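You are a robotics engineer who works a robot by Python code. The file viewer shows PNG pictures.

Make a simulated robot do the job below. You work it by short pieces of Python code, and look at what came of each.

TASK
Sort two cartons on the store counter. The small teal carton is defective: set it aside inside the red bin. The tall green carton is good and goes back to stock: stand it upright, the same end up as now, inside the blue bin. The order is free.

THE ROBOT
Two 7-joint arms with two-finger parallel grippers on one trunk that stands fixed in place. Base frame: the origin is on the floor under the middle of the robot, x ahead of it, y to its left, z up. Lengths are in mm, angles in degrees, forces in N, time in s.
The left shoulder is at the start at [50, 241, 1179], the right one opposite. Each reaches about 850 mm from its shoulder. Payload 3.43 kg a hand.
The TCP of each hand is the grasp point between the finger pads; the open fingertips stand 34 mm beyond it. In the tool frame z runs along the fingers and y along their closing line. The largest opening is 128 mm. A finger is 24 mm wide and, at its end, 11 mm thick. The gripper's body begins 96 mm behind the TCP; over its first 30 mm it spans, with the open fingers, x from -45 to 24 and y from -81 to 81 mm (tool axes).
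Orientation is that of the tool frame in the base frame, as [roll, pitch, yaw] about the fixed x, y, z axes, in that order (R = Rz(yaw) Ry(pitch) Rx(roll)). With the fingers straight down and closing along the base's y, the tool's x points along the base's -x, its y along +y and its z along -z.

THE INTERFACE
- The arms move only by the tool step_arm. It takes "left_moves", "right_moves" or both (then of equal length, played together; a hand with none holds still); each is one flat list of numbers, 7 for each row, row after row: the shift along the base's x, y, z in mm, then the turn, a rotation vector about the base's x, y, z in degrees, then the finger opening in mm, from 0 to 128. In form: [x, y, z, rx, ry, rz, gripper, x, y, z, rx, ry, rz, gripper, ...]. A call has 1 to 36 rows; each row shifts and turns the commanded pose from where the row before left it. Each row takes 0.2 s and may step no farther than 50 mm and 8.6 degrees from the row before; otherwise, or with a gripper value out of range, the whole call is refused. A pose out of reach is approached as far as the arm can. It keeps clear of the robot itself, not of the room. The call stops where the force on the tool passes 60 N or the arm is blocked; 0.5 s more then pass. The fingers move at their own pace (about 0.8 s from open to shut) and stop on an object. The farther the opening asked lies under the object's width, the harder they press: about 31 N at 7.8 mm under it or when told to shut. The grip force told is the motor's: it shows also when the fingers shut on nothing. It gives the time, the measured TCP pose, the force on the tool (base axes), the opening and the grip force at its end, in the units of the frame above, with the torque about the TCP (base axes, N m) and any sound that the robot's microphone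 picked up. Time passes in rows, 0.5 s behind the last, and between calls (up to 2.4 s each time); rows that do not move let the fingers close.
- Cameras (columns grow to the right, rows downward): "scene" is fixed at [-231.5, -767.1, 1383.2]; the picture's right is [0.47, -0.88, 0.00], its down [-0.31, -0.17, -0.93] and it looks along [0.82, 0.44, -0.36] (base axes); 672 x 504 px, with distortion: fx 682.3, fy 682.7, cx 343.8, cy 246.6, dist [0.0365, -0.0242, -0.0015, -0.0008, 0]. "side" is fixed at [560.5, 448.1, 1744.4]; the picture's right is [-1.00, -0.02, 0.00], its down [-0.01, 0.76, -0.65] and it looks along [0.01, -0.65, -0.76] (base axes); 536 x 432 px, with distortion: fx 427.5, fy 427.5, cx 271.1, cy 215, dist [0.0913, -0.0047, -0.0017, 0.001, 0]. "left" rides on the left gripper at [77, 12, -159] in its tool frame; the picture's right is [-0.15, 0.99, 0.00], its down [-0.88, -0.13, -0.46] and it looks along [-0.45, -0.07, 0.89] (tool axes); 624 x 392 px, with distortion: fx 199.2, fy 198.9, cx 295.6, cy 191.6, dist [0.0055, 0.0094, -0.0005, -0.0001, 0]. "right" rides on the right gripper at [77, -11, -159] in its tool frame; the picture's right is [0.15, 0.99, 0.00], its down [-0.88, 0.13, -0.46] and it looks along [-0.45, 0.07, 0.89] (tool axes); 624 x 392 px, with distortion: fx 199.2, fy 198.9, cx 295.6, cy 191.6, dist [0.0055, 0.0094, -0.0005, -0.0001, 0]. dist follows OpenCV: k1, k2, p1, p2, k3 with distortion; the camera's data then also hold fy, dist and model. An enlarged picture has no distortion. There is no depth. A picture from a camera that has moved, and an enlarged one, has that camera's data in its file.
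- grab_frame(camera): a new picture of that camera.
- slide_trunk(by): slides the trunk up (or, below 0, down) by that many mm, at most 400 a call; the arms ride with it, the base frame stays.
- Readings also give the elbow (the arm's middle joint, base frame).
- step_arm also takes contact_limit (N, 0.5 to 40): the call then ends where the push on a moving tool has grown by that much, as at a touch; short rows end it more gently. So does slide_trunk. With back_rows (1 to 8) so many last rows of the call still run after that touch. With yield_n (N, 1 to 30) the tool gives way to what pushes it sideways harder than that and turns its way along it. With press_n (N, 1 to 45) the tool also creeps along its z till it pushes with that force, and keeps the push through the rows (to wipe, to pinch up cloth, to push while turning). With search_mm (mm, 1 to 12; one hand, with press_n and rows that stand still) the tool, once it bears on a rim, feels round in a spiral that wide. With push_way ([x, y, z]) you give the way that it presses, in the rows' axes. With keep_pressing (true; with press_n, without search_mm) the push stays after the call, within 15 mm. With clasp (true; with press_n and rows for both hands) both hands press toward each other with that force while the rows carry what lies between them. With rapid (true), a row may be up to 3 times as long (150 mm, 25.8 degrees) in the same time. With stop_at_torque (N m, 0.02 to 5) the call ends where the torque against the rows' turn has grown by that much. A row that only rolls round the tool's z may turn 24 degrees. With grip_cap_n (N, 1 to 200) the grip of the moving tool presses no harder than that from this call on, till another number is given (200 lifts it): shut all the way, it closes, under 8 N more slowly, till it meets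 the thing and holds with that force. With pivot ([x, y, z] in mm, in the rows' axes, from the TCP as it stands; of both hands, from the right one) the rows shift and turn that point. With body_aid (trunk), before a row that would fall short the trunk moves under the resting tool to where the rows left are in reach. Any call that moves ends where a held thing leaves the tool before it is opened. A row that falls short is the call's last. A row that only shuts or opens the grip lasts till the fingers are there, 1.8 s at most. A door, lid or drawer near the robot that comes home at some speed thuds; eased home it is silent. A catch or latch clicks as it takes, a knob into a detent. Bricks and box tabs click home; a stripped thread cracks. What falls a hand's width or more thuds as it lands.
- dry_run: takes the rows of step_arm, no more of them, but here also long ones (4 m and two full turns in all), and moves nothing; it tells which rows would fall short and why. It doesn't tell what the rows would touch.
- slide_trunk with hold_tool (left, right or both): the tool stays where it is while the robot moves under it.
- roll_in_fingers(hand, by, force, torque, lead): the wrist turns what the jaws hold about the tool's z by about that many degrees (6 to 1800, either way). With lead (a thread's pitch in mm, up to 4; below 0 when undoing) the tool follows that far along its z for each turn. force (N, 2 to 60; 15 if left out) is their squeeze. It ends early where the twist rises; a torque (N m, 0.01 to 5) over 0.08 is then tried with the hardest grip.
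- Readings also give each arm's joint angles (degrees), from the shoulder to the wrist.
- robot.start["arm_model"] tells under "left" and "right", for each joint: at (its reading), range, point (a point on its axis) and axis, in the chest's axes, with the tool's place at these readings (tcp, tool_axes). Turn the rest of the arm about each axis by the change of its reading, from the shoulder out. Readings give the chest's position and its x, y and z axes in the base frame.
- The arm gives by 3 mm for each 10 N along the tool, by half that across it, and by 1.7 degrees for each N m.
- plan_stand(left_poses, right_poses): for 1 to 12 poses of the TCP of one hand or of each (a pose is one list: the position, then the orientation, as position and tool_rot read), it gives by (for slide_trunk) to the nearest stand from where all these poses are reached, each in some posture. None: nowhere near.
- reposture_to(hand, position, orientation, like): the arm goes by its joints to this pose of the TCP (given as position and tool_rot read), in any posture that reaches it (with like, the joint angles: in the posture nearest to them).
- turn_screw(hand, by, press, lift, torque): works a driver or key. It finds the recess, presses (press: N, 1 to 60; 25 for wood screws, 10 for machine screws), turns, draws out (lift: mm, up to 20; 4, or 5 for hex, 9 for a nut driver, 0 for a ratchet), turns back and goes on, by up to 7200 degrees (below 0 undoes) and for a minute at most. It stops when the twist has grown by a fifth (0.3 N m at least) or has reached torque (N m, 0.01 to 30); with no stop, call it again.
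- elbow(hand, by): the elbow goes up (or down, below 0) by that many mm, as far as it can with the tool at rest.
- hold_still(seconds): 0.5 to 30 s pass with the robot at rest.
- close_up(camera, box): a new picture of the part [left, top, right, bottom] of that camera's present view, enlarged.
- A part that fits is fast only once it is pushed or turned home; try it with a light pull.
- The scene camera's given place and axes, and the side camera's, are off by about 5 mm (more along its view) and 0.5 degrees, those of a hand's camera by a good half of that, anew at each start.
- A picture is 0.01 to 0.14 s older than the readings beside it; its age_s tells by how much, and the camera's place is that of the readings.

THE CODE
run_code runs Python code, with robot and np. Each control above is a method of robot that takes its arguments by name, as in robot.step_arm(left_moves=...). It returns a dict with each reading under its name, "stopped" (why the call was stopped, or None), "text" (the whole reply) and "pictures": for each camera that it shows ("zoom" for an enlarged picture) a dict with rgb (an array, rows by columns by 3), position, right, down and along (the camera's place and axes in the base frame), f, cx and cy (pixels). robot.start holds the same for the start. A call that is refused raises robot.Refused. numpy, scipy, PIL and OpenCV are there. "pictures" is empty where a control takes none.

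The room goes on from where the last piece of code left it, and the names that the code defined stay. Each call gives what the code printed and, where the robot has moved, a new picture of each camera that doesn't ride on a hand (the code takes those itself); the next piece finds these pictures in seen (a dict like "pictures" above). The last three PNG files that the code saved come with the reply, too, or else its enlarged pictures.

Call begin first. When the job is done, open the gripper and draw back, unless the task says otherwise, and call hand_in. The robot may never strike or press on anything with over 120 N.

Request:
begin()

```text
The code runs in /workdir/runs/start0.
clock: 0.0
left_position: [368.6, -49.9, 1252.6]
left_tool_rot: [179.9, 0.0, -180.0]
left_ft_force: [-0.2, -0.4, 0.6]
left_wrist_torque: [-0.02, 0.0, 0.02]
left_width: 127.7
left_finger_force: 0.0
left_joint angles: [128.2, -0.8, -80.8, 66.9, -56.1, 110.5, -102.9]
left_elbow: [292.1, 215.8, 1370.8]
right_position: [390.5, -454.8, 1261.7]
right_tool_rot: [-180.0, 0.0, -179.9]
right_ft_force: [-0.2, -0.2, 0.8]
right_wrist_torque: [-0.05, -0.02, 0.03]
right_width: 128.2
right_finger_force: 0.0
right_joint angles: [-11.9, 132.6, 26.9, 73.3, 128.9, -109.1, 5.0]
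right_elbow: [110.8, -461.2, 1388.6]
trunk travel left (down, up): [-350.0, 51.0]
chest position: [-0.4, 0.5, 1179.1]
chest axes: [[1.0, -0.0004, 0.0], [0.0004, 1.0, 0.0], [0.0, 0.0, 1.0]]
at 0 s; pictures: scene, side
```

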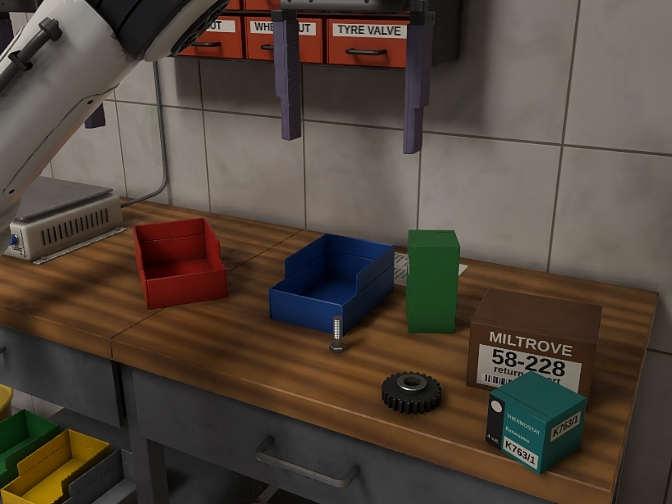

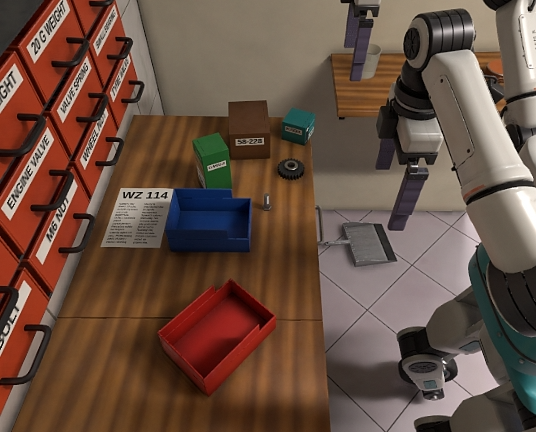

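```python
import cv2, json
from PIL import Image
print(robot.start.keys())
for k,v in robot.start['pictures'].items():
    print(k,{a:b for a,b in v.items() if a!='rgb'})
print(robot.start['arm_model'])
def save(p,name):
    Image.fromarray(np.asarray(p['rgb']).astype('uint8')).save(name)
P={}
r=robot.close_up(camera='scene',box=[370,200,660,490]); P['z1']=r['pictures']['zoom']; save(P['z1'],'z1.png'); print({a:b for a,b in P['z1'].items() if a!='rgb'},P['z1']['rgb'].shape)
r=robot.close_up(camera='side',box=[150,80,330,260]); P['z2']=r['pictures']['zoom']; save(P['z2'],'z2.png'); print({a:b for a,b in P['z2'].items() if a!='rgb'})
r=robot.grab_frame(camera='right'); P['r0']=r['pictures']['right']; save(P['r0'],'r0.png');print({a:b for a,b in P['r0'].items() if a!='rgb'})
```

```text
dict_keys(['stopped', 'text', 'clock', 'left_position', 'left_tool_rot', 'left_ft_force', 'left_wrist_torque', 'left_width', 'left_finger_force', 'left_joint angles', 'left_elbow', 'right_position', 'right_tool_rot', 'right_ft_force', 'right_wrist_torque', 'right_width', 'right_finger_force', 'right_joint angles', 'right_elbow', 'trunk travel left (down, up)', 'chest position', 'chest axes', 'pictures', 'arm_model'])
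scene {'position': array([-231.5, -767.1, 1383.2]), 'right': array([ 0.474 , -0.8805,  0.    ]), 'down': array([-0.3149, -0.1695, -0.9339]), 'along': array([ 0.8223,  0.4426, -0.3576]), 'f': 682.3, 'cx': 343.8, 'cy': 246.6, 'fy': 682.7, 'dist': array([ 0.0365, -0.0242, -0.0015, -0.0008,  0.    ]), 'model': 'radial', 'age_s': 0.124}
right {'position': array([ 315.2, -465.2, 1420.9]), 'right': array([-0.1457,  0.9893, -0.001 ]), 'down': array([0.8803, 0.13  , 0.4562]), 'along': array([ 0.4514,  0.0656, -0.8899]), 'f': 199.2, 'cx': 295.6, 'cy': 191.6, 'fy': 198.9, 'dist': array([ 0.0055,  0.0094, -0.0005, -0.0001,  0.    ]), 'model': 'radial', 'age_s': 0.025}
left {'position': array([ 293.5,  -38.2, 1412.1]), 'right': array([ 0.1474,  0.9891, -0.001 ]), 'down': array([ 0.8803, -0.1307,  0.4559]), 'along': array([ 0.4508, -0.0681, -0.89  ]), 'f': 199.2, 'cx': 295.6, 'cy': 191.6, 'fy': 198.9, 'dist': array([ 0.0055,  0.0094, -0.0005, -0.0001,  0.    ]), 'model': 'radial', 'age_s': 0.02}
side {'position': array([ 560.5,  448.1, 1744.4]), 'right': array([-0.9998, -0.0196,  0.    ]), 'down': array([-0.0148,  0.7569, -0.6533]), 'along': array([ 0.0128, -0.6532, -0.7571]), 'f': 427.5, 'cx': 271.1, 'cy': 215.0, 'fy': 427.5, 'dist': array([ 0.0913, -0.0047, -0.0017,  0.001 ,  0.    ]), 'model': 'radial', 'age_s': 0.096}
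{'left': {'at': [128.16, -0.76, -80.82, 66.89, -56.12, 110.51, -102.89], 'range': [[-66.0, 170.0], [-23.0, 147.0], [-147.0, 147.0], [2.0, 144.0], [-164.0, 164.0], [-115.0, 115.0], [-172.0, 172.0]], 'point': [[50.0, 176.7, 0.0], [50.0, 241.1, 0.0], [123.1, 239.9, 57.5], [291.5, 217.3, 193.9], [326.9, 137.2, 238.0], [369.4, -49.1, 309.5], [369.4, -49.1, 254.5]], 'axis': [[0.0, -1.0, 0.0], [-0.6179, 0.0, 0.7863], [-0.7862, 0.0132, -0.6178], [0.6083, -0.1595, -0.7775], [-0.2085, 0.9131, -0.3505], [0.9749, 0.2226, 0.0], [0.0, 0.0, 1.0]], 'slides': [False, False, False, False, False, False, False], 'tcp': [369.4, -49.1, 73.5], 'tool_axes': [[-1.0, 0.0004, 0.0], [0.0004, 1.0, 0.0], [0.0, 0.0, -1.0]]}, 'right': {'at': [-11.85, 132.58, 26.93, 73.33, 128.9, -109.1, 5.02], 'range': [[-66.0, 170.0], [-23.0, 147.0], [-147.0, 147.0], [2.0, 144.0], [-164.0, 164.0], [-115.0, 115.0], [-172.0, 172.0]], 'point': [[50.0, -176.8, 0.0], [50.0, -241.2, 0.0], [62.9, -309.6, 61.6], [111.9, -463.3, 208.1], [199.5, -471.2, 251.4], [391.6, -454.5, 318.2], [391.6, -454.4, 263.2]], 'axis': [[0.0, -1.0, 0.0], [-0.9787, 0.0, 0.2054], [0.1389, -0.7363, 0.6622], [-0.3084, 0.6033, 0.7355], [0.9414, 0.0823, 0.3272], [0.0872, -0.9962, -0.0002], [0.0, 0.0002, -1.0]], 'slides': [False, False, False, False, False, False, False], 'tcp': [391.6, -454.4, 82.2], 'tool_axes': [[-1.0, 0.0003, 0.0], [0.0003, 1.0, 0.0002], [0.0, 0.0002, -1.0]]}}
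{'position': array([-231.5, -767.1, 1383.2]), 'right': array([ 0.474 , -0.8805,  0.    ]), 'down': array([-0.3149, -0.1695, -0.9339]), 'along': array([ 0.8223,  0.4426, -0.3576]), 'f': 1192.6, 'cx': 71.9, 'cy': 81.3, 'age_s': 0.124} (506, 672, 3)
{'position': array([ 560.5,  448.1, 1744.4]), 'right': array([-0.9998, -0.0196,  0.    ]), 'down': array([-0.0148,  0.7569, -0.6533]), 'along': array([ 0.0128, -0.6532, -0.7571]), 'f': 1038.7, 'cx': 342.6, 'cy': 324.4, 'age_s': 0.096}
{'position': array([ 315.2, -465.2, 1420.9]), 'right': array([-0.1457,  0.9893, -0.001 ]), 'down': array([0.8803, 0.13  , 0.4562]), 'along': array([ 0.4514,  0.0656, -0.8899]), 'f': 199.2, 'cx': 295.6, 'cy': 191.6, 'fy': 198.9, 'dist': array([ 0.0055,  0.0094, -0.0005, -0.0001,  0.    ]), 'model': 'radial', 'age_s': 0.025}
at 0 s; pictures: z1.png, z2.png, r0.png
```

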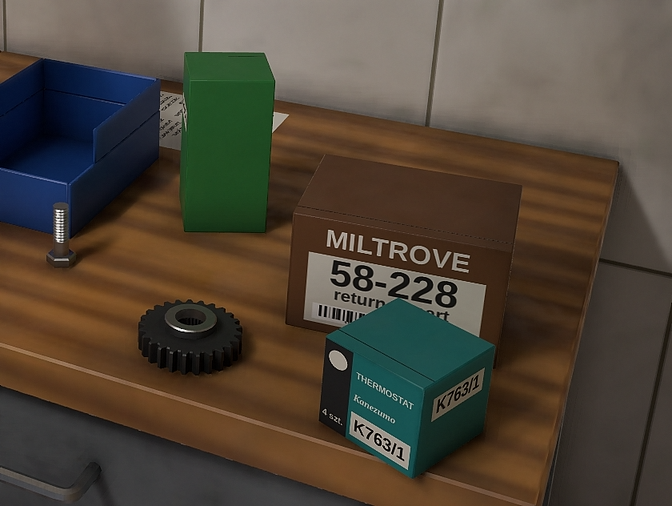

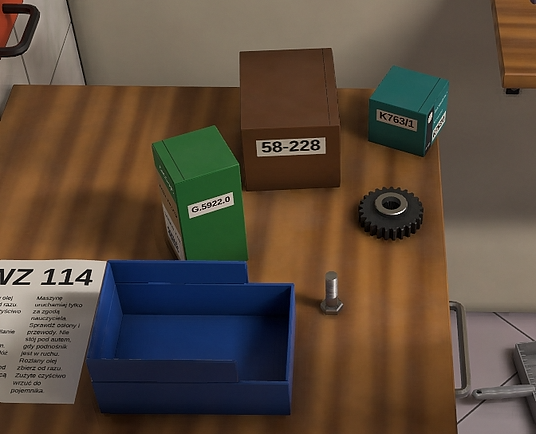

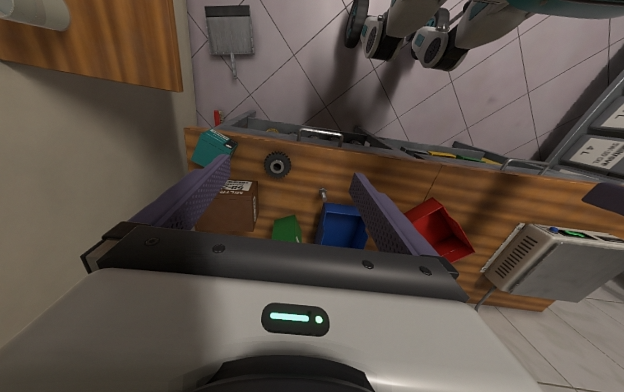

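```python
def zoom(cam,box,name):
    r=robot.close_up(camera=cam,box=box); p=r['pictures']['zoom']; P[name]=p; save(p,name+'.png'); print(name,p['rgb'].shape,p['f'],p['cx'],p['cy']); return p
def ray(p,u,v):
    if 'dist' in p and p['dist'] is not None:
        K=np.array([[p['f'],0,p['cx']],[0,p.get('fy',p['f']),p['cy']],[0,0,1.]])
        x,y=cv2.undistortPoints(np.array([[[u,v]]],float),K,np.array(p['dist'],float))[0,0]
    else:
        x=(u-p['cx'])/p['f']; y=(v-p['cy'])/p['f']
    d=x*np.array(p['right'])+y*np.array(p['down'])+np.array(p['along'])
    return np.array(p['position'],float),d/np.linalg.norm(d)
def tri(*obs):
    A=np.zeros((3,3));b=np.zeros(3);R=[]
    for p,u,v in obs:
        o,d=ray(P[p] if isinstance(p,str) else p,u,v);M=np.eye(3)-np.outer(d,d);A+=M;b+=M@o;R.append((o,M))
    X=np.linalg.solve(A,b)
    return X.round(1),[round(float(np.linalg.norm(M@(X-o))),1) for o,M in R]
def onz(p,u,v,z):
    o,d=ray(P[p] if isinstance(p,str) else p,u,v); return (o+d*(z-o[2])/d[2]).round(1)
def proj(p,X):
    p=P[p] if isinstance(p,str) else p
    X=np.atleast_2d(np.array(X,float))-p['position']
    c=np.stack([X@p['right'],X@p['down'],X@p['along']],1)
    K=np.array([[p['f'],0,p['cx']],[0,p.get('fy',p['f']),p['cy']],[0,0,1.]])
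    d=np.array(p['dist'],float) if p.get('dist') is not None else np.zeros(5)
    return cv2.projectPoints(c,np.zeros(3),np.zeros(3),K,d)[0][:,0]
zoom('scene',[120,190,420,370],'z3')
zoom('side',[145,170,295,400],'z4')
zoom('side',[270,100,330,160],'z5')
```

```text
z3 (506, 672, 3) 1533.6 500.7 177.7
z4 (434, 536, 3) 816.4 364.5 85.7
z5 (434, 536, 3) 3122.9 57.6 833.6
at 0 s; pictures: z3.png, z4.png, z5.png
```

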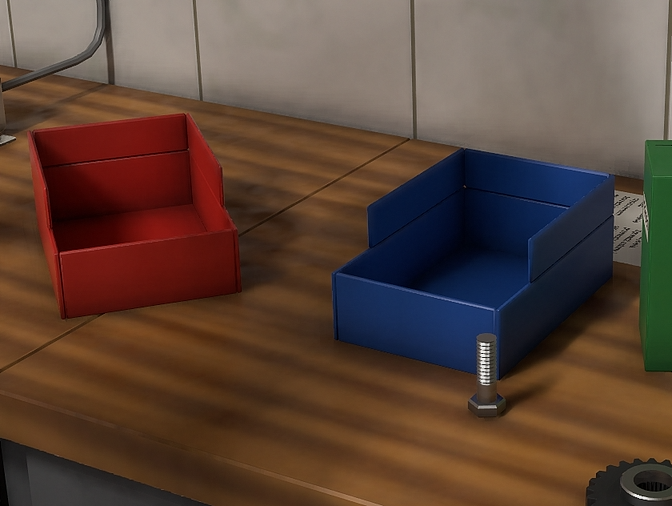

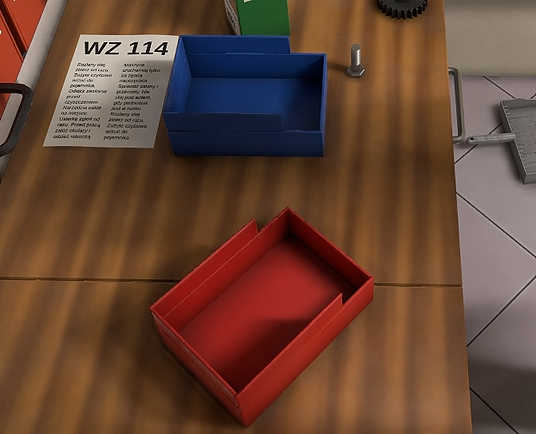

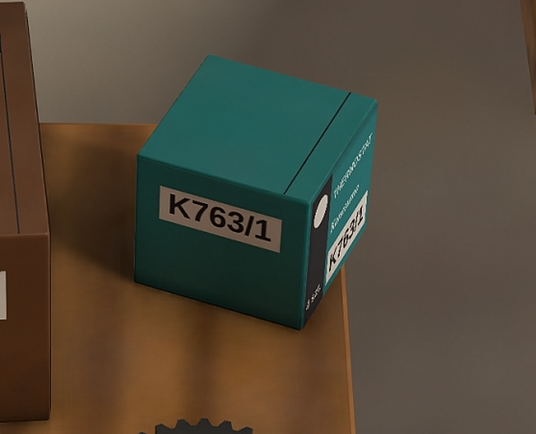

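```python
print('teal')
for a,b in [((326,335),(307,201)),((423,393),(378,99)),((495,346),(208,55)),((403,297),(137,154)),((319,426),(302,329))]:
    print(tri(('z1',*a),('z5',*b)))
print('green')
for a,b in [((183,80),(238,165)),((275,82),(215,125)),((265,53),(152,143)),((185,52),(171,184))]:
    print(tri(('z1',*a),('z2',*b)))
print('brown')
for a,b in [((292,208),(340,126)),((325,155),(241,129)),((521,184),(240,51)),((286,323),(340,186))]:
    print(tri(('z1',*a),('z2',*b)))
print('blue')
for a,b in [((333,273),(322,131)),((497,311),(327,54)),((614,175),(180,36)),((464,149),(162,113)),((335,339),(323,156)),((368,206),(282,114)),((529,239),(290,37))]:
    print(tri(('z3',*a),('z4',*b)))
print('red')
for a,b in [((58,253),(374,278)),((237,229),(289,207)),((189,113),(150,308)),((29,130),(237,397)),((62,318),(373,299))]:
    print(tri(('z3',*a),('z4',*b)))
print('bolt',tri(('z3',486,337),('z2',332,273)))
print('gear',tri(('z1',188,317),('z2',391,203)))
```

```text
teal
(array([ 473.7, -591.9,  932.5]), [7.4, 7.4])
(array([ 440.9, -665.2,  930.6]), [7.2, 7.2])
(array([ 514.5, -695.5,  931.6]), [6.1, 6.1])
(array([ 545.5, -625.2,  932.3]), [5.2, 5.2])
(array([ 470.4, -594.4,  861.2]), [8.6, 8.6])
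green
(array([ 683.6, -392.7, 1014.7]), [8.8, 8.8])
(array([ 716.7, -464.1, 1013.1]), [6.6, 6.6])
(array([ 782.2, -431.2, 1013.9]), [6.3, 6.3])
(array([ 752.1, -364.1, 1013.7]), [7.5, 7.5])
brown
(array([ 580.1, -527.9,  965.1]), [5.2, 5.2])
(array([ 696. , -519.7,  963.3]), [6.9, 6.9])
(array([ 711.3, -676.6,  964.4]), [5.6, 5.6])
(array([ 578.9, -532. ,  865.2]), [7.4, 7.4])
blue
(array([ 620.4, -177.4,  919.7]), [9.4, 9.4])
(array([ 622. , -312.1,  918.9]), [8.2, 8.2])
(array([ 819.4, -309.6,  953.5]), [7.1, 7.1])
(array([ 817.8, -175. ,  953.9]), [8.8, 8.8])
(array([ 620.7, -177.2,  865.6]), [10.0, 10.0])
(array([ 669.3, -176.4,  954.9]), [8.4, 8.4])
(array([ 671.2, -310.4,  954. ]), [7.2, 7.2])
red
(array([551.2,  24.4, 919. ]), [9.4, 9.4])
(array([653.2, -64.6, 919.5]), [9.1, 9.1])
(array([781.5,  82.8, 954.8]), [10.1, 10.1])
(array([679.7, 172. , 954.6]), [11.1, 11.1])
(array([550.4,  24.5, 865.6]), [11.2, 11.2])
bolt (array([ 581.5, -326.5,  920.8]), [9.2, 9.2])
gear (array([ 515.3, -474.4,  889.4]), [8.6, 8.6])
at 0 s; pictures: none, as the robot has not moved
```

```python
P['scene0']=robot.start['pictures']['scene'];P['side0']=robot.start['pictures']['side'];P['l0']=robot.start['pictures']['left']
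zoom('right',[170,100,380,260],'zr0')
zoom('left',[140,100,400,280],'zl0')
save(P['l0'],'l0.png')
print('shelf',tri(('side0',337,111),('r0',181,91)))
print('counter corner',onz('side0',310,118,863),onz('side0',134,116,863),onz('scene0',657,294,863),onz('r0',185,128,863))
print('drawer', tri(('scene0',408,66),('side0',141,70)))
```

```text
zr0 (388, 624, 3) 483.4 361.4 222.1
zl0 (388, 624, 3) 430.0 366.3 197.4
shelf (array([ 363.5, -731.3,  898.7]), [5.4, 5.4])
counter corner [ 453.2 -745.   863. ] [1042.6 -740.1  863. ] [1020.9 -731.6  863. ] [ 451.  -747.1  863. ]
drawer (array([ 829.9, -321.3, 1269.3]), [11.9, 11.9])
at 0 s; pictures: zr0.png, zl0.png, l0.png
```

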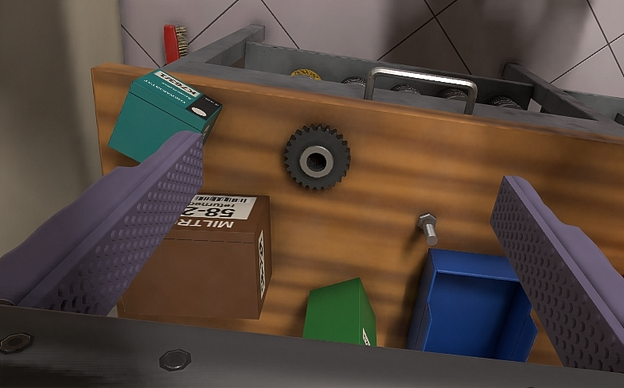

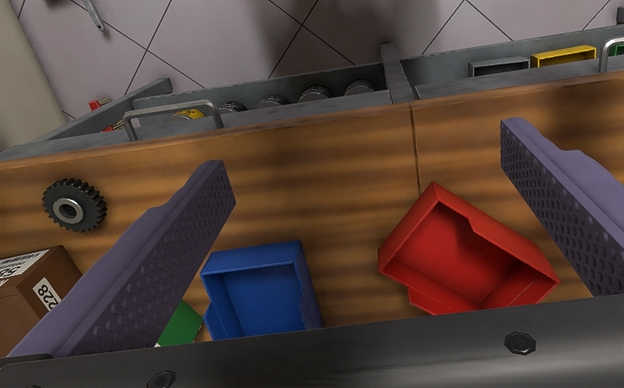

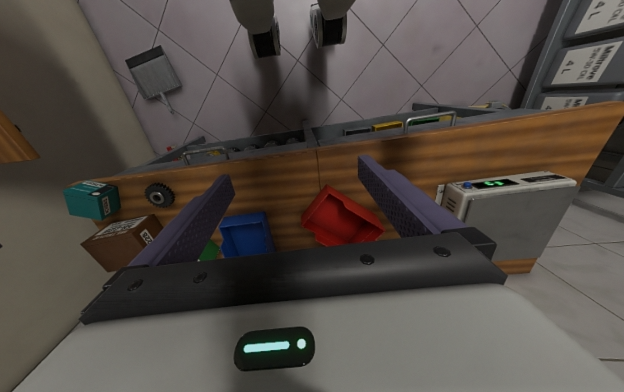

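```python
from scipy.spatial.transform import Rotation as Ro
S=dict(robot.start)
def upd(r):
    for k,v in r.items():
        if k not in('pictures','text'): S[k]=v
    return r
def Rof(t,h):
    t,h=np.radians([t,h]); z=np.array([np.sin(t)*np.cos(h),np.sin(t)*np.sin(h),-np.cos(t)]); y=np.array([-np.sin(h),np.cos(h),0]); return Ro.from_matrix(np.stack([np.cross(y,z),y,z],1))
def cur(hand): return np.array(S[hand+'_position'],float),Ro.from_euler('xyz',S[hand+'_tool_rot'],degrees=True)
G={'left':128,'right':128}
def rows(p0,R0,p1,R1,g,step=35,rstep=6):
    d=np.array(p1,float)-p0; rv=(R1*R0.inv()).as_rotvec(degrees=True)
    n=max(1,int(np.ceil(max(np.linalg.norm(d)/step,np.linalg.norm(rv)/rstep))))
    return [list(d/n)+list(rv/n)+[g] for _ in range(n)]
def flat(rs): return [float(x) for r in rs for x in r]
def show(hand):
    print(hand,'stopped:',S.get('stopped'),'pos',S[hand+'_position'],'rot',S[hand+'_tool_rot'],'F',S[hand+'_ft_force'],'T',S[hand+'_wrist_torque'],'w',S[hand+'_width'],'gf',S[hand+'_finger_force'],'elb',S[hand+'_elbow'],'j',S[hand+'_joint angles'])
def path(hand,wps,g=None,step=35,rstep=6):
    p,R=cur(hand); rs=[]
    for p1,R1 in wps:
        R1=R if R1 is None else R1
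        rs+=rows(p,R,p1,R1,G[hand] if g is None else g,step,rstep); p,R=np.array(p1,float),R1
    return rs
def dry(hand,wps):
    rs=path(hand,wps,step=400,rstep=60)
    print(robot.dry_run(**{hand+'_moves':flat(rs)})['text'])
def move(hand,p1,R1=None,g=None,step=35,rstep=6,**kw):
    if g is not None: G[hand]=g
    rs=path(hand,[(p1,R1)],step=step,rstep=rstep)
    for i in range(0,len(rs),36):
        r=upd(robot.step_arm(**{hand+'_moves':flat(rs[i:i+36])},**kw))
        if r['stopped']: break
    show(hand)
    for l in r['text'].split('\n'):
        if any(w in l.lower() for w in('sound','short','heard','thud','stop')): print('  >>',l)
    return r
def eul(R): return list(R.as_euler('xyz',degrees=True).round(2))
dry('left',[((350,330,1252),None)])
dry('right',[((430,-620,1100),Rof(25,-24)),((494,-644,905),Rof(25,-24)),((494,-644,1080),None),((520,-300,1100),Rof(30,10)),((650,36,1050),Rof(30,49)),((650,36,910),None)])
dry('right',[((600,-470,1100),Rof(40,25)),((733,-413,995),Rof(40,25)),((733,-413,1120),None),((715,-243,1120),Rof(40,0)),((715,-243,998),None)])
```

```text
every row is in reach
right hand would fall short: row 5, 6 (row 5: joint 1, 2 at its end (1 is at the shoulder); short by 154.0 mm and 17.0 degrees; another posture of the arm reaches the last pose; with body_aid the robot looks for a place from which the rows are in reach)
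right hand would fall short: row 2, 3, 5 (row 2: joint 1, 5 at its end (1 is at the shoulder); short by 35.0 mm and 0.0 degrees; another posture of the arm reaches the last pose; with body_aid the robot looks for a place from which the rows are in reach)
at 0 s; pictures: scene, side
```

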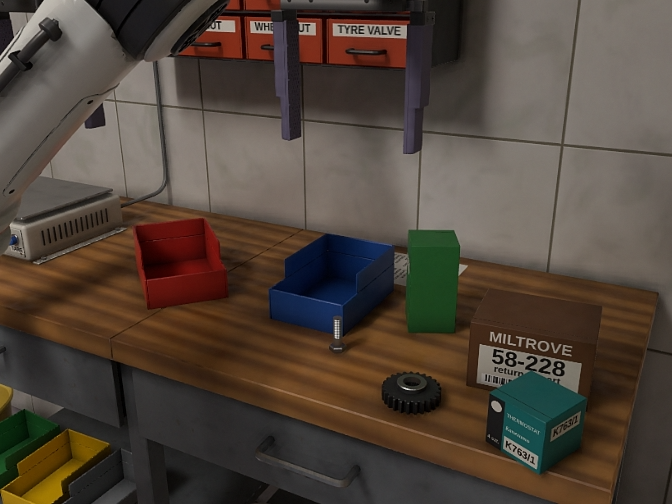

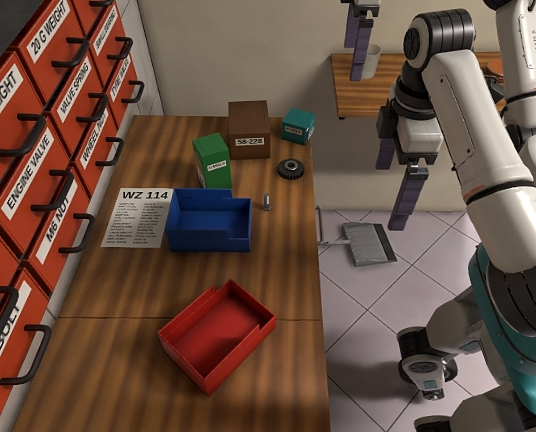

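```python
from scipy.optimize import least_squares
AM=robot.start['arm_model']
def fk(hand,q,chest=None):
    m=AM[hand]; chest=np.array(S['chest position']) if chest is None else np.array(chest)
    R=np.eye(3);t=np.zeros(3);pts=[]
    for i in range(7):
        pts.append(R@np.array(m['point'][i])+t+chest)
        a=np.array(m['axis'][i],float);a/=np.linalg.norm(a)
        Ri=cv2.Rodrigues(a*np.radians(q[i]-m['at'][i]))[0];p=np.array(m['point'][i])
        t=R@(p-Ri@p)+t;R=R@Ri
    return R@np.array(m['tcp'])+t+chest,R@np.array(m['tool_axes']).T,pts
def ik(hand,p,Rt,q0,chest=None,w=0.0):
    rg=np.array(AM[hand]['range']);Rm=Rt.as_matrix();mid=rg.mean(1);half=(rg[:,1]-rg[:,0])/2
    def f(q):
        x,R,_=fk(hand,q,chest)
        return np.r_[x-p,cv2.Rodrigues(R@Rm.T)[0].ravel()*300,w*((q-mid)/half)**3]
    s=least_squares(f,np.clip(q0,rg[:,0]+1,rg[:,1]-1),bounds=(rg[:,0],rg[:,1]),max_nfev=60)
    return s.x,np.linalg.norm(s.fun[:6])
print(fk('right',S['right_joint angles'])[:2])
rng=np.random.default_rng(0)
poses={'teal':((494,-644,905),Rof(30,-24)),'red':((650,36,910),Rof(30,49)),'green':((733,-413,995),Rof(40,25)),'blue':((715,-243,998),Rof(40,0))}
rg=np.array(AM['right']['range'])
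for n,(p,R) in poses.items():
    sols=[]
    for k in range(25):
        q,e=ik('right',np.array(p),R,rng.uniform(rg[:,0],rg[:,1]),w=2)
        if e<2 and not any(np.abs(q-s).max()<15 for s in sols): sols.append(q)
    print(n)
    for q in sols: print('  ',q.round(0),'elbow',fk('right',q)[2][3].round(0))
```

```text
(array([ 391.28781693, -454.04730077, 1261.04834159]), array([[-9.99999415e-01,  6.11064073e-04, -9.42108985e-04],
       [ 6.11114248e-04,  9.99999877e-01, -5.29875643e-05],
       [ 9.42016452e-04, -5.35632695e-05, -9.99999575e-01]]))
teal
   [100.  12. 114.  80. -74. -56. -78.] elbow [ 346. -321. 1225.]
   [-46. 137. -24.  80.  18.  15. 138.] elbow [ 221. -459. 1320.]
   [  25.   39.   28.   80. -155.   91.  172.] elbow [ 166. -443.  974.]
   [ -38.  107.    8.   80.  -83.   34. -156.] elbow [ 122. -537. 1240.]
   [  60.   85.  -69.   80. -103.   52. -157.] elbow [  94. -548. 1161.]
   [ 43.  84. -50.  80.  75. -54.  23.] elbow [  92. -547. 1151.]
   [106.  15. 121.  80.  99.  49. 100.] elbow [ 336. -336. 1252.]
   [  97.   85. -111.   80.   81.  -49.   24.] elbow [  97. -548. 1178.]
   [ 17.  76. -13.  80.  67. -62.  19.] elbow [  91. -540. 1109.]
   [ 59.  85. -69.  80.  77. -52.  23.] elbow [  94. -548. 1161.]
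red
   [  65.    1.  -51.   55. -128.   73.  171.] elbow [ 337. -232. 1061.]
   [ 77.   7. -77.  55.  74. -62.  -3.] elbow [ 352. -258. 1111.]
   [ 100.    2. -127.   55.  -55.   38.  172.] elbow [ 358. -235. 1219.]
green
   [ 96.   8. 110.  34. 108.  69. 106.] elbow [ 353. -301. 1204.]
   [ 72.  27.  -9.  34.  44. -76. -43.] elbow [ 319. -379. 1110.]
   [ 76.  35. -40.  34.  72. -69. -38.] elbow [ 306. -408. 1130.]
   [ 86.  40. -79.  34. -76.  59. 143.] elbow [ 300. -425. 1167.]
   [ 72.  19.  19.  34.  17. -81. -50.] elbow [ 333. -346. 1109.]
blue
   [  95.   36.  -99.   73. -112.   55. -133.] elbow [ 312. -406. 1199.]
   [ 61. -22.  34.  73. 151.  81. 157.] elbow [ 313. -137. 1051.]
   [ 75.  33. -64.  73.  50. -70.  37.] elbow [ 312. -396. 1118.]
   [  82.   35.  -76.   73. -124.   65. -139.] elbow [ 312. -404. 1146.]
   [ 85.  36. -81.  73.  59. -63.  42.] elbow [ 312. -406. 1158.]
   [118. -23. 144.  73. -97. -31. -52.] elbow [ 313. -131. 1302.]
at 0 s; pictures: none, as the robot has not moved
```

```python
move('left',(350,330,1252))
pt=np.array([440,-560,1130.]);Rt=Rof(30,-20)
q1,e=ik('right',pt,Rt,np.array([90,70,-100,90,75,-55,15.]),w=0.0);print(q1.round(0),e)
q0=np.array(S['right_joint angles'])
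for s in np.linspace(0,1,9):
    x,R,pts=fk('right',q0+(q1-q0)*s);print(x.round(0),R[:,2].round(2),'elb',pts[3].round(0),'wr',pts[5].round(0))
```

```text
left stopped: None pos [350.9, 330.2, 1250.1] rot [-180.0, 0.0, 179.9] F [0.4, 0.6, -0.2] T [0.01, 0.01, -0.03] w 127.7 gf 0.1 elb [132.5, 487.9, 1347.8] j [155.9, 55.9, -117.8, 95.5, -52.0, 115.2, -140.6]
[102.  90. -73. 100.  80. -92.  27.] 1.2710574864626038e-13
[ 391. -454. 1262.] [ 0. -0. -1.] elb [ 111. -463. 1387.] wr [ 391. -454. 1498.]
[ 354. -522. 1259.] [ 0.08 -0.04 -1.  ] elb [  61. -485. 1371.] wr [ 334. -512. 1494.]
[ 321. -573. 1237.] [ 0.14 -0.06 -0.99] elb [  22. -504. 1342.] wr [ 288. -560. 1471.]
[ 303. -607. 1203.] [ 0.19 -0.06 -0.98] elb [  -3. -520. 1305.] wr [ 259. -593. 1434.]
[ 303. -623. 1164.] [ 0.23 -0.05 -0.97] elb [ -12. -533. 1266.] wr [ 249. -611. 1394.]
[ 322. -623. 1132.] [ 0.27 -0.05 -0.96] elb [  -5. -542. 1231.] wr [ 258. -610. 1358.]
[ 356. -610. 1112.] [ 0.32 -0.07 -0.94] elb [  13. -548. 1204.] wr [ 280. -593. 1335.]
[ 398. -587. 1111.] [ 0.39 -0.11 -0.92] elb [  39. -551. 1189.] wr [ 306. -562. 1327.]
[ 440. -560. 1130.] [ 0.47 -0.17 -0.87] elb [  68. -551. 1189.] wr [ 329. -520. 1334.]
at 3 s; pictures: scene, side
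```

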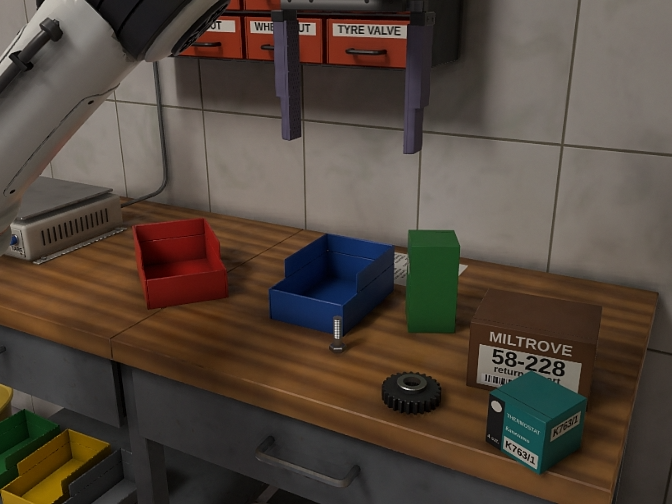

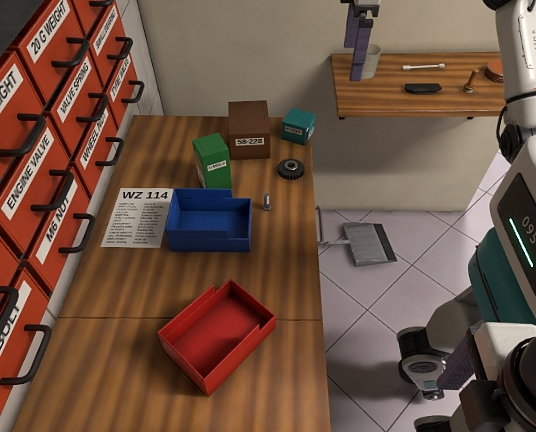

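```python
pt=np.array([440,-540,1130.]);Rt=Rof(30,-20)
q1,e=ik('right',pt,Rt,np.array([102,80,-73,100,80,-92,27.]));print(q1.round(0),e)
r=upd(robot.reposture_to(hand='right',position=list(pt),orientation=[float(a) for a in eul(Rt)],like=[float(a) for a in q1]))
print(r['text'])
def grab(cam,name):
    p=robot.grab_frame(camera=cam)['pictures'][cam];P[name]=p;save(p,name+'.png');return p
grab('right','r1')
```

```text
[101.  89. -72. 103.  80. -93.  31.] 3.9382275817135387e-13
clock: 6.9
left_position: [350.8, 330.2, 1249.9]
left_tool_rot: [179.9, 0.0, -180.0]
left_ft_force: [0.2, -0.1, 0.1]
left_wrist_torque: [0.01, 0.02, -0.03]
left_width: 127.7
left_finger_force: 0.0
left_joint angles: [155.9, 55.9, -117.7, 95.6, -52.0, 115.2, -140.5]
left_elbow: [137.3, 486.8, 1348.9]
right_position: [440.9, -540.2, 1129.3]
right_tool_rot: [180.0, 29.8, 159.9]
right_ft_force: [0.4, -0.8, 1.0]
right_wrist_torque: [-0.03, 0.0, 0.01]
right_width: 128.2
right_finger_force: 0.1
right_joint angles: [73.5, 88.9, -43.8, 102.8, 80.0, -93.8, 30.7]
right_elbow: [71.4, -550.7, 1188.6]
trunk travel left (down, up): [-350.0, 51.0]
chest position: [-0.3, 0.4, 1179.3]
chest axes: [[1.0, 0.0, -0.0001], [0.0, 1.0, 0.0001], [0.0001, -0.0001, 1.0]]
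at 7 s; pictures: scene, side, r1.png
```

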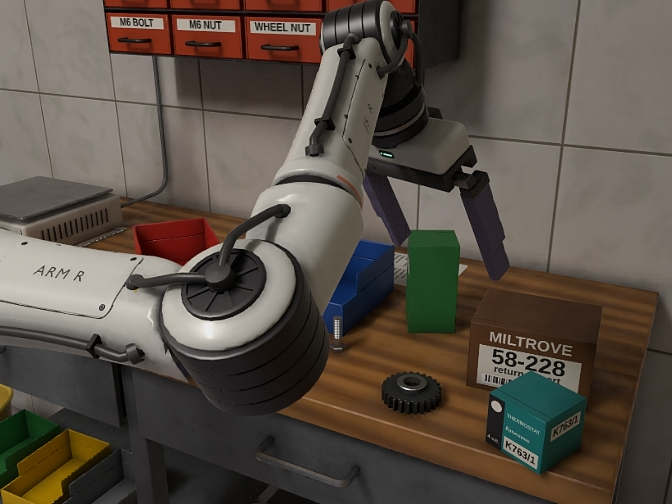

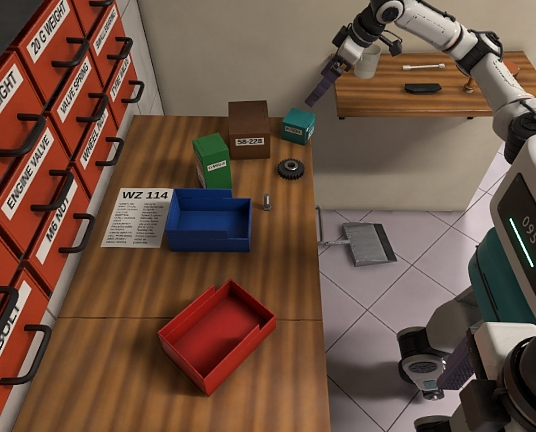

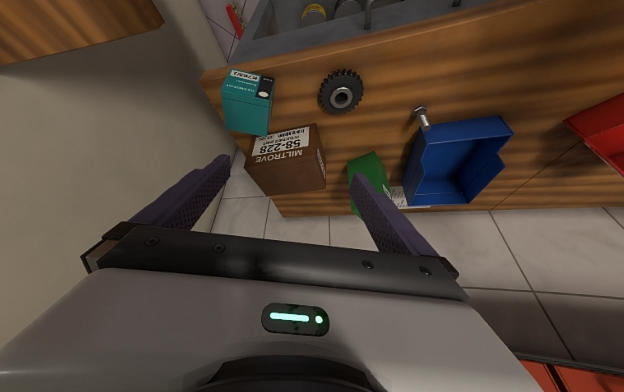

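```python
zoom('right',[195,55,320,145],'t1')
zoom('right',[340,90,530,220],'b1')
move('right',(455,-625,1020),Rof(30,-24))
grab('right','r2')
print(proj('r2',[[494,-644,932]]))
u,v=proj('r2',[[494,-644,920]])[0]
zoom('right',[int(u-80),int(v-50),int(u+80),int(v+50)],'t2')
```

```text
t1 (388, 624, 3) 864.4 476.7 590.0
b1 (388, 624, 3) 596.0 -96.8 303.3
right stopped: None pos [452.3, -624.7, 1021.3] rot [179.9, 30.1, 156.3] F [0.1, 0.2, 0.0] T [-0.02, -0.03, 0.02] w 128.2 gf 0.1 elb [47.2, -553.9, 1191.0] j [61.7, 94.8, -55.6, 92.9, 80.5, -68.2, 24.5]
[[295.39985103 148.40746561]]
t2 (388, 624, 3) 774.3 310.3 386.7
at 8 s; pictures: scene, side, b1.png, r2.png, t2.png
```

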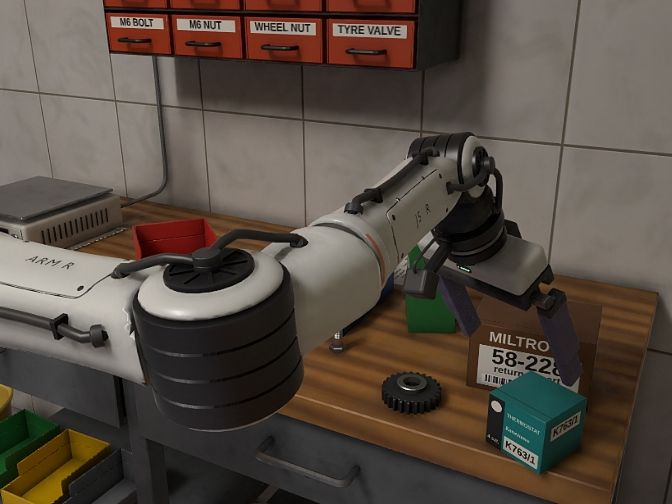

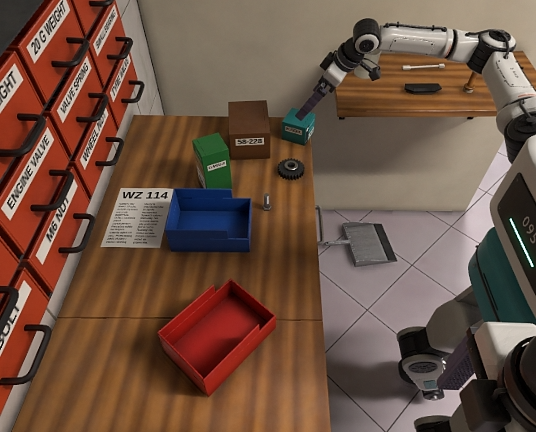

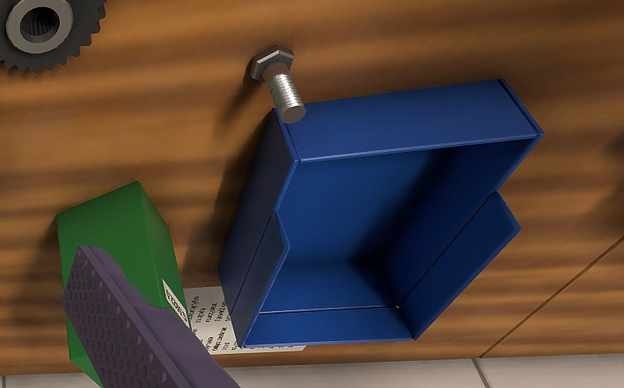

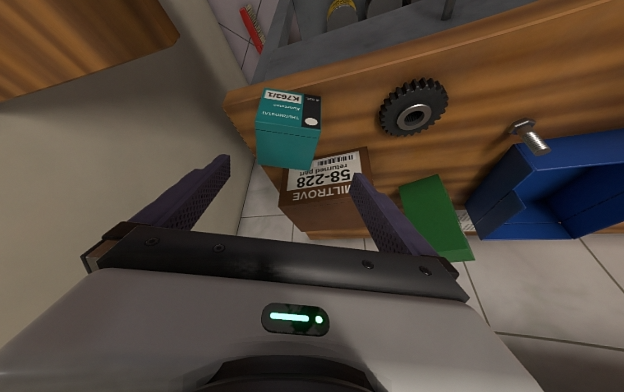

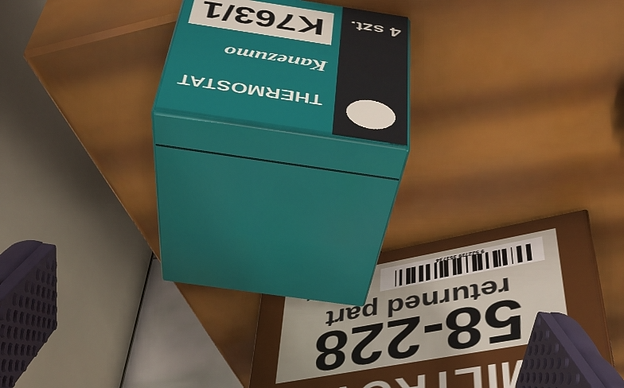

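View /workdir/runs/start0/t1.png

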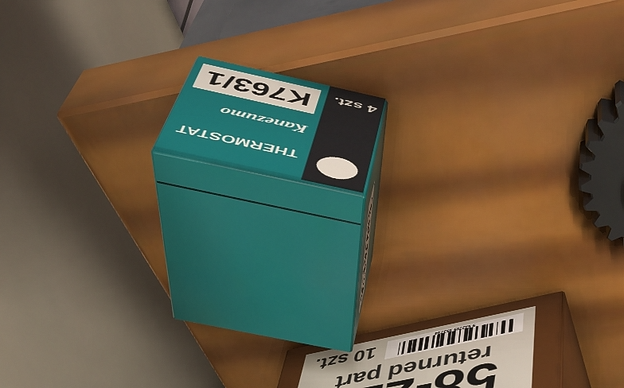

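```python
CAM={'z1':'scene','z3':'scene','scene0':'scene','z2':'side','z4':'side','z5':'side','side0':'side','zl0':'left','l0':'left'}
def camof(n): return CAM.get(n,'right')
OBS={
'tA':[('z1',326,335),('z5',307,201),('t1',366,194),('t2',409,148)],
'tB':[('z1',423,393),('z5',378,99),('t1',152,150),('t2',152,109)],
'tC':[('z1',495,346),('z5',208,55),('t1',174,318),('t2',162,279)],
'tD':[('z1',403,297),('z5',137,154),('t1',352,351),('t2',363,306)],
'tAb':[('z1',319,426),('z5',302,329),('t1',386,99),('t2',409,17)],
'tBb':[('z1',414,477),('t1',198,57)],
'brb':[('z1',286,323),('z2',340,186),('t1',564,292),('t2',587,209)],
'bF+':[('z3',333,273),('z4',322,131),('b1',543,134)],
'bF-':[('z3',497,311),('z4',327,54),('b1',297,161),('zl0',200,273)],
'bB-':[('z3',614,175),('z4',180,36),('b1',240,347)],
'bB+':[('z3',464,149),('z4',162,113),('b1',415,341)],
'bF+b':[('z3',335,339),('z4',323,156),('b1',503,79),('zl0',301,240)],
'bS+':[('z3',368,206),('z4',282,114),('b1',521,228)],
'bS-':[('z3',529,239),('z4',290,37),('b1',289,247)],
'bolt':[('z3',486,337),('z2',332,273),('b1',293,114),('zr0',432,241)],
'gear':[('z1',188,317),('z2',391,203),('b1',41,25),('zr0',316,161)],
'rF+':[('z3',58,253),('z4',374,278),('zl0',438,203)],
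'rF-':[('z3',237,229),('z4',289,207),('zl0',379,270)],
'rB-':[('z3',189,113),('z4',150,308)],
'rB+':[('z3',29,130),('z4',237,397),('zl0',559,283)],
'rF+b':[('z3',62,318),('z4',373,299),('zl0',433,181)],
'gA':[('z1',183,80),('z2',238,165)],'gB':[('z1',275,82),('z2',215,125)],'gC':[('z1',265,53),('z2',152,143)],'gD':[('z1',185,52),('z2',171,184)],
'gAb':[('z1',184,231),('b1',139,181),('zr0',358,278)],'gBb':[('z1',266,232),('b1',57,214),('zr0',310,291)],
}
cams=['scene','side','left','right'];COR={c:np.zeros(6) for c in cams}
def corr(name,c6=None):
    p=dict(P[name]);c6=COR[camof(name)] if c6 is None else c6
    M=np.stack([p['right'],p['down'],p['along']],1)
    M2=M@cv2.Rodrigues(np.radians(c6[3:]))[0]
    p['position']=p['position']+M@c6[:3];p['right'],p['down'],p['along']=M2.T
    return p
def ba():
    names=list(OBS);X0=np.array([tri(*OBS[n])[0] for n in names])
    sig={'scene':(5,5,8,.5,.5,.5),'side':(5,5,8,.5,.5,.5),'left':(3,3,4,.3,.3,.3),'right':(3,3,4,.3,.3,.3)}
    imgs=sorted({o[0] for n in names for o in OBS[n]})
    idx={im:[(i,o[1],o[2]) for i,n in enumerate(names) for o in OBS[n] if o[0]==im] for im in imgs}
    def f(x,raw=False):
        C={c:x[6*i:6*i+6] for i,c in enumerate(cams)};X=x[24:].reshape(-1,3);res=[];out=[]
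        for im in imgs:
            a=np.array(idx[im]);p=corr(im,C[camof(im)]);e=proj(p,X[a[:,0].astype(int)])-a[:,1:]
            s=np.hypot(1.2,p['f']*0.002) if camof(im) in('left','right') else 1.3
            res.append(e.ravel()/s);out+=[(im,names[int(i)],ee.round(1)) for i,ee in zip(a[:,0],e)]
        for c in cams: res.append(C[c]/np.array(sig[c]))
        return out if raw else np.concatenate(res)
    s=least_squares(f,np.r_[np.zeros(24),X0.ravel()],loss='soft_l1')
    for i,c in enumerate(cams): COR[c]=s.x[6*i:6*i+6];print(c,COR[c].round(2))
    X=dict(zip(names,s.x[24:].reshape(-1,3)))
    print([o for o in f(s.x,True) if np.abs(o[2]).max()>2.5])
    return X
X=ba()
for n in X: print(n,X[n].round(1))
```

```text
scene [12.71  0.9   7.7   0.14  0.47  0.06]
side [-0.55  1.75  0.03  0.14  0.02  0.33]
left [-0.62 -0.51  1.87  0.03 -0.03 -0.03]
right [ 1.03 -1.58 -0.49 -0.78  0.16  0.11]
[('t1', 'tA', array([-0.1,  6. ])), ('t1', 'tD', array([-0.8,  3. ])), ('t2', 'tB', array([-1.3, -3.4])), ('t2', 'tAb', array([-0.9, -5. ])), ('z1', 'tD', array([-4.3,  0.9])), ('z1', 'tAb', array([ 0.3, -4.1])), ('zr0', 'bolt', array([-1.8, -2.6]))]
tA [ 475.3 -604.5  931.7]
tB [ 442.6 -676.1  931.5]
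tC [ 515.3 -707.5  931.8]
tD [ 546.7 -635.9  932. ]
tAb [ 474.  -605.   862.7]
tBb [ 443.  -676.4  864.6]
brb [ 582.4 -545.1  864.2]
bF+ [ 627.7 -190.3  916.1]
bF- [ 627.8 -326.2  916.6]
bB- [ 826.5 -324.9  950.4]
bB+ [ 826.3 -189.   950.6]
bF+b [ 628.3 -189.4  862.2]
bS+ [ 676.7 -190.3  951.1]
bS- [ 677.3 -325.5  951.4]
bolt [ 587.  -339.7  917.7]
gear [ 519.  -487.3  887.9]
rF+ [562.5  14.3 915.3]
rF- [662.3 -76.9 915.6]
rB- [792.9  70.7 949.9]
rB+ [691.3 161.7 950.2]
rF+b [560.1  14.7 862. ]
gA [ 688.1 -407.3 1011.5]
gB [ 720.5 -479.4 1010.9]
gC [ 786.9 -447.  1011.4]
gD [ 757.4 -379.6 1010.7]
gAb [ 692.8 -411.6  861.1]
gBb [ 726.1 -478.3  860.8]
at 8 s; pictures: none, as the robot has not moved
```

```python
Rt=Rof(30,-24);zt=Rt.as_matrix()[:,2]
Tg=np.array([490.4,-654,918.])
move('right',Tg-70*zt,Rt,step=20)
grab('right','r3')
p=zoom('right',[200,90,400,215],'t3')
def draw(name,pts,out,segs=()):
    p=corr(name);im=np.ascontiguousarray(P[name]['rgb']).astype('uint8').copy()
    for u,v in proj(p,pts): cv2.drawMarker(im,(int(round(u)),int(round(v))),(255,255,0),cv2.MARKER_CROSS,9,1)
    Image.fromarray(im).save(out)
def toolpts(hand,L):
    p,R=cur(hand);return [p+R.apply(l) for l in L]
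w=S['right_width']/2
draw('t3',[X[k] for k in('tA','tB','tC','tD')]+toolpts('right',[(a,b,34) for a in(-12,12) for b in(-w,w)]),'t3d.png')
```

```text
right stopped: None pos [460.5, -639.2, 978.5] rot [179.8, 30.1, 155.5] F [-0.1, -0.3, -0.7] T [-0.01, -0.02, 0.0] w 128.2 gf 0.1 elb [56.1, -552.2, 1189.3] j [58.0, 93.5, -59.3, 89.2, 80.2, -60.8, 23.8]
t3 (388, 624, 3) 619.5 298.2 315.6
at 9 s; pictures: scene, side, r3.png, t3.png, t3d.png
```

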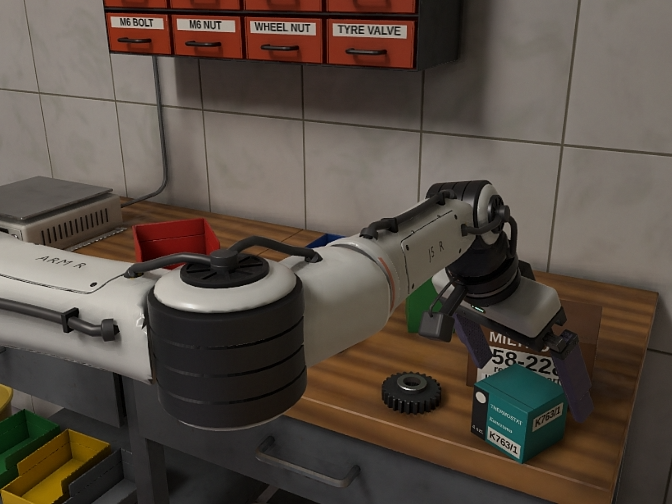

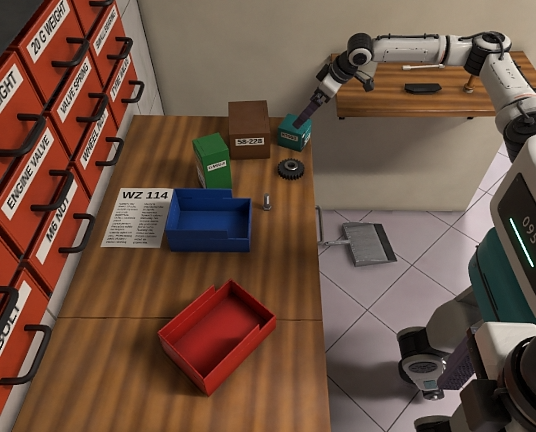

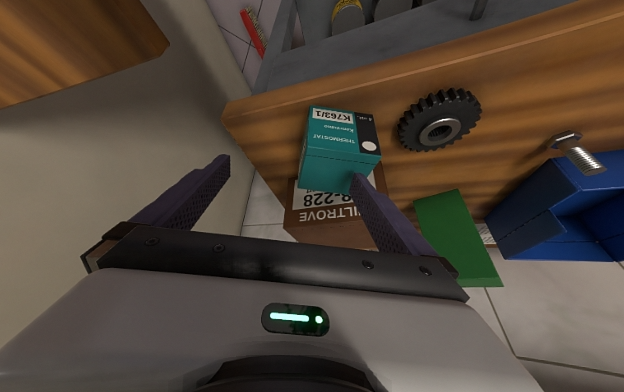

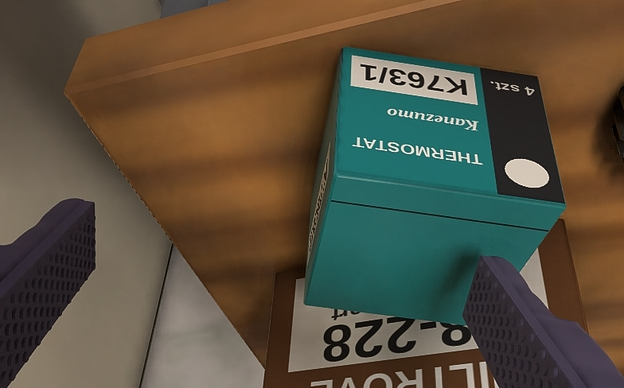

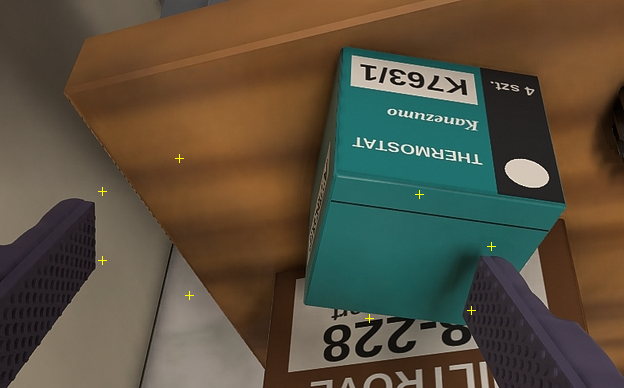

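```python
r=upd(robot.hold_still(seconds=1.5));show('right')
zoom('right',[200,90,400,215],'t4')
zoom('scene',[370,200,660,490],'z6');CAM['z6']='scene'
zoom('side',[265,100,325,160],'z7');CAM['z7']='side'
print(np.abs(P['t4']['rgb'].astype(float)-P['t3']['rgb']).mean())
for uv in[(565,205),(334,172),(304,304)]: print(onz(corr('t3'),*uv,931.7))
for uv in[(539,76),(343,47)]: print(onz(corr('t3'),*uv,863))
```

```text
right stopped: None pos [460.1, -639.1, 978.9] rot [179.9, 30.2, 155.5] F [0.3, 0.3, 0.2] T [0.02, 0.01, 0.02] w 128.2 gf 0.2 elb [54.0, -550.6, 1187.6] j [58.0, 93.5, -59.2, 89.3, 80.2, -60.8, 23.8]
t4 (388, 624, 3) 619.5 298.2 315.6
z6 (506, 672, 3) 1192.6 71.9 81.3
z7 (434, 536, 3) 3127.1 93.8 834.8
5.003535553793286
[ 491.  -559.1  931.7]
[ 459.3 -629.4  931.7]
[ 531.3 -660.8  931.7]
[ 492.9 -558.2  863. ]
[ 461.9 -629.1  863. ]
at 11 s; pictures: scene, side, t4.png, z6.png, z7.png
```

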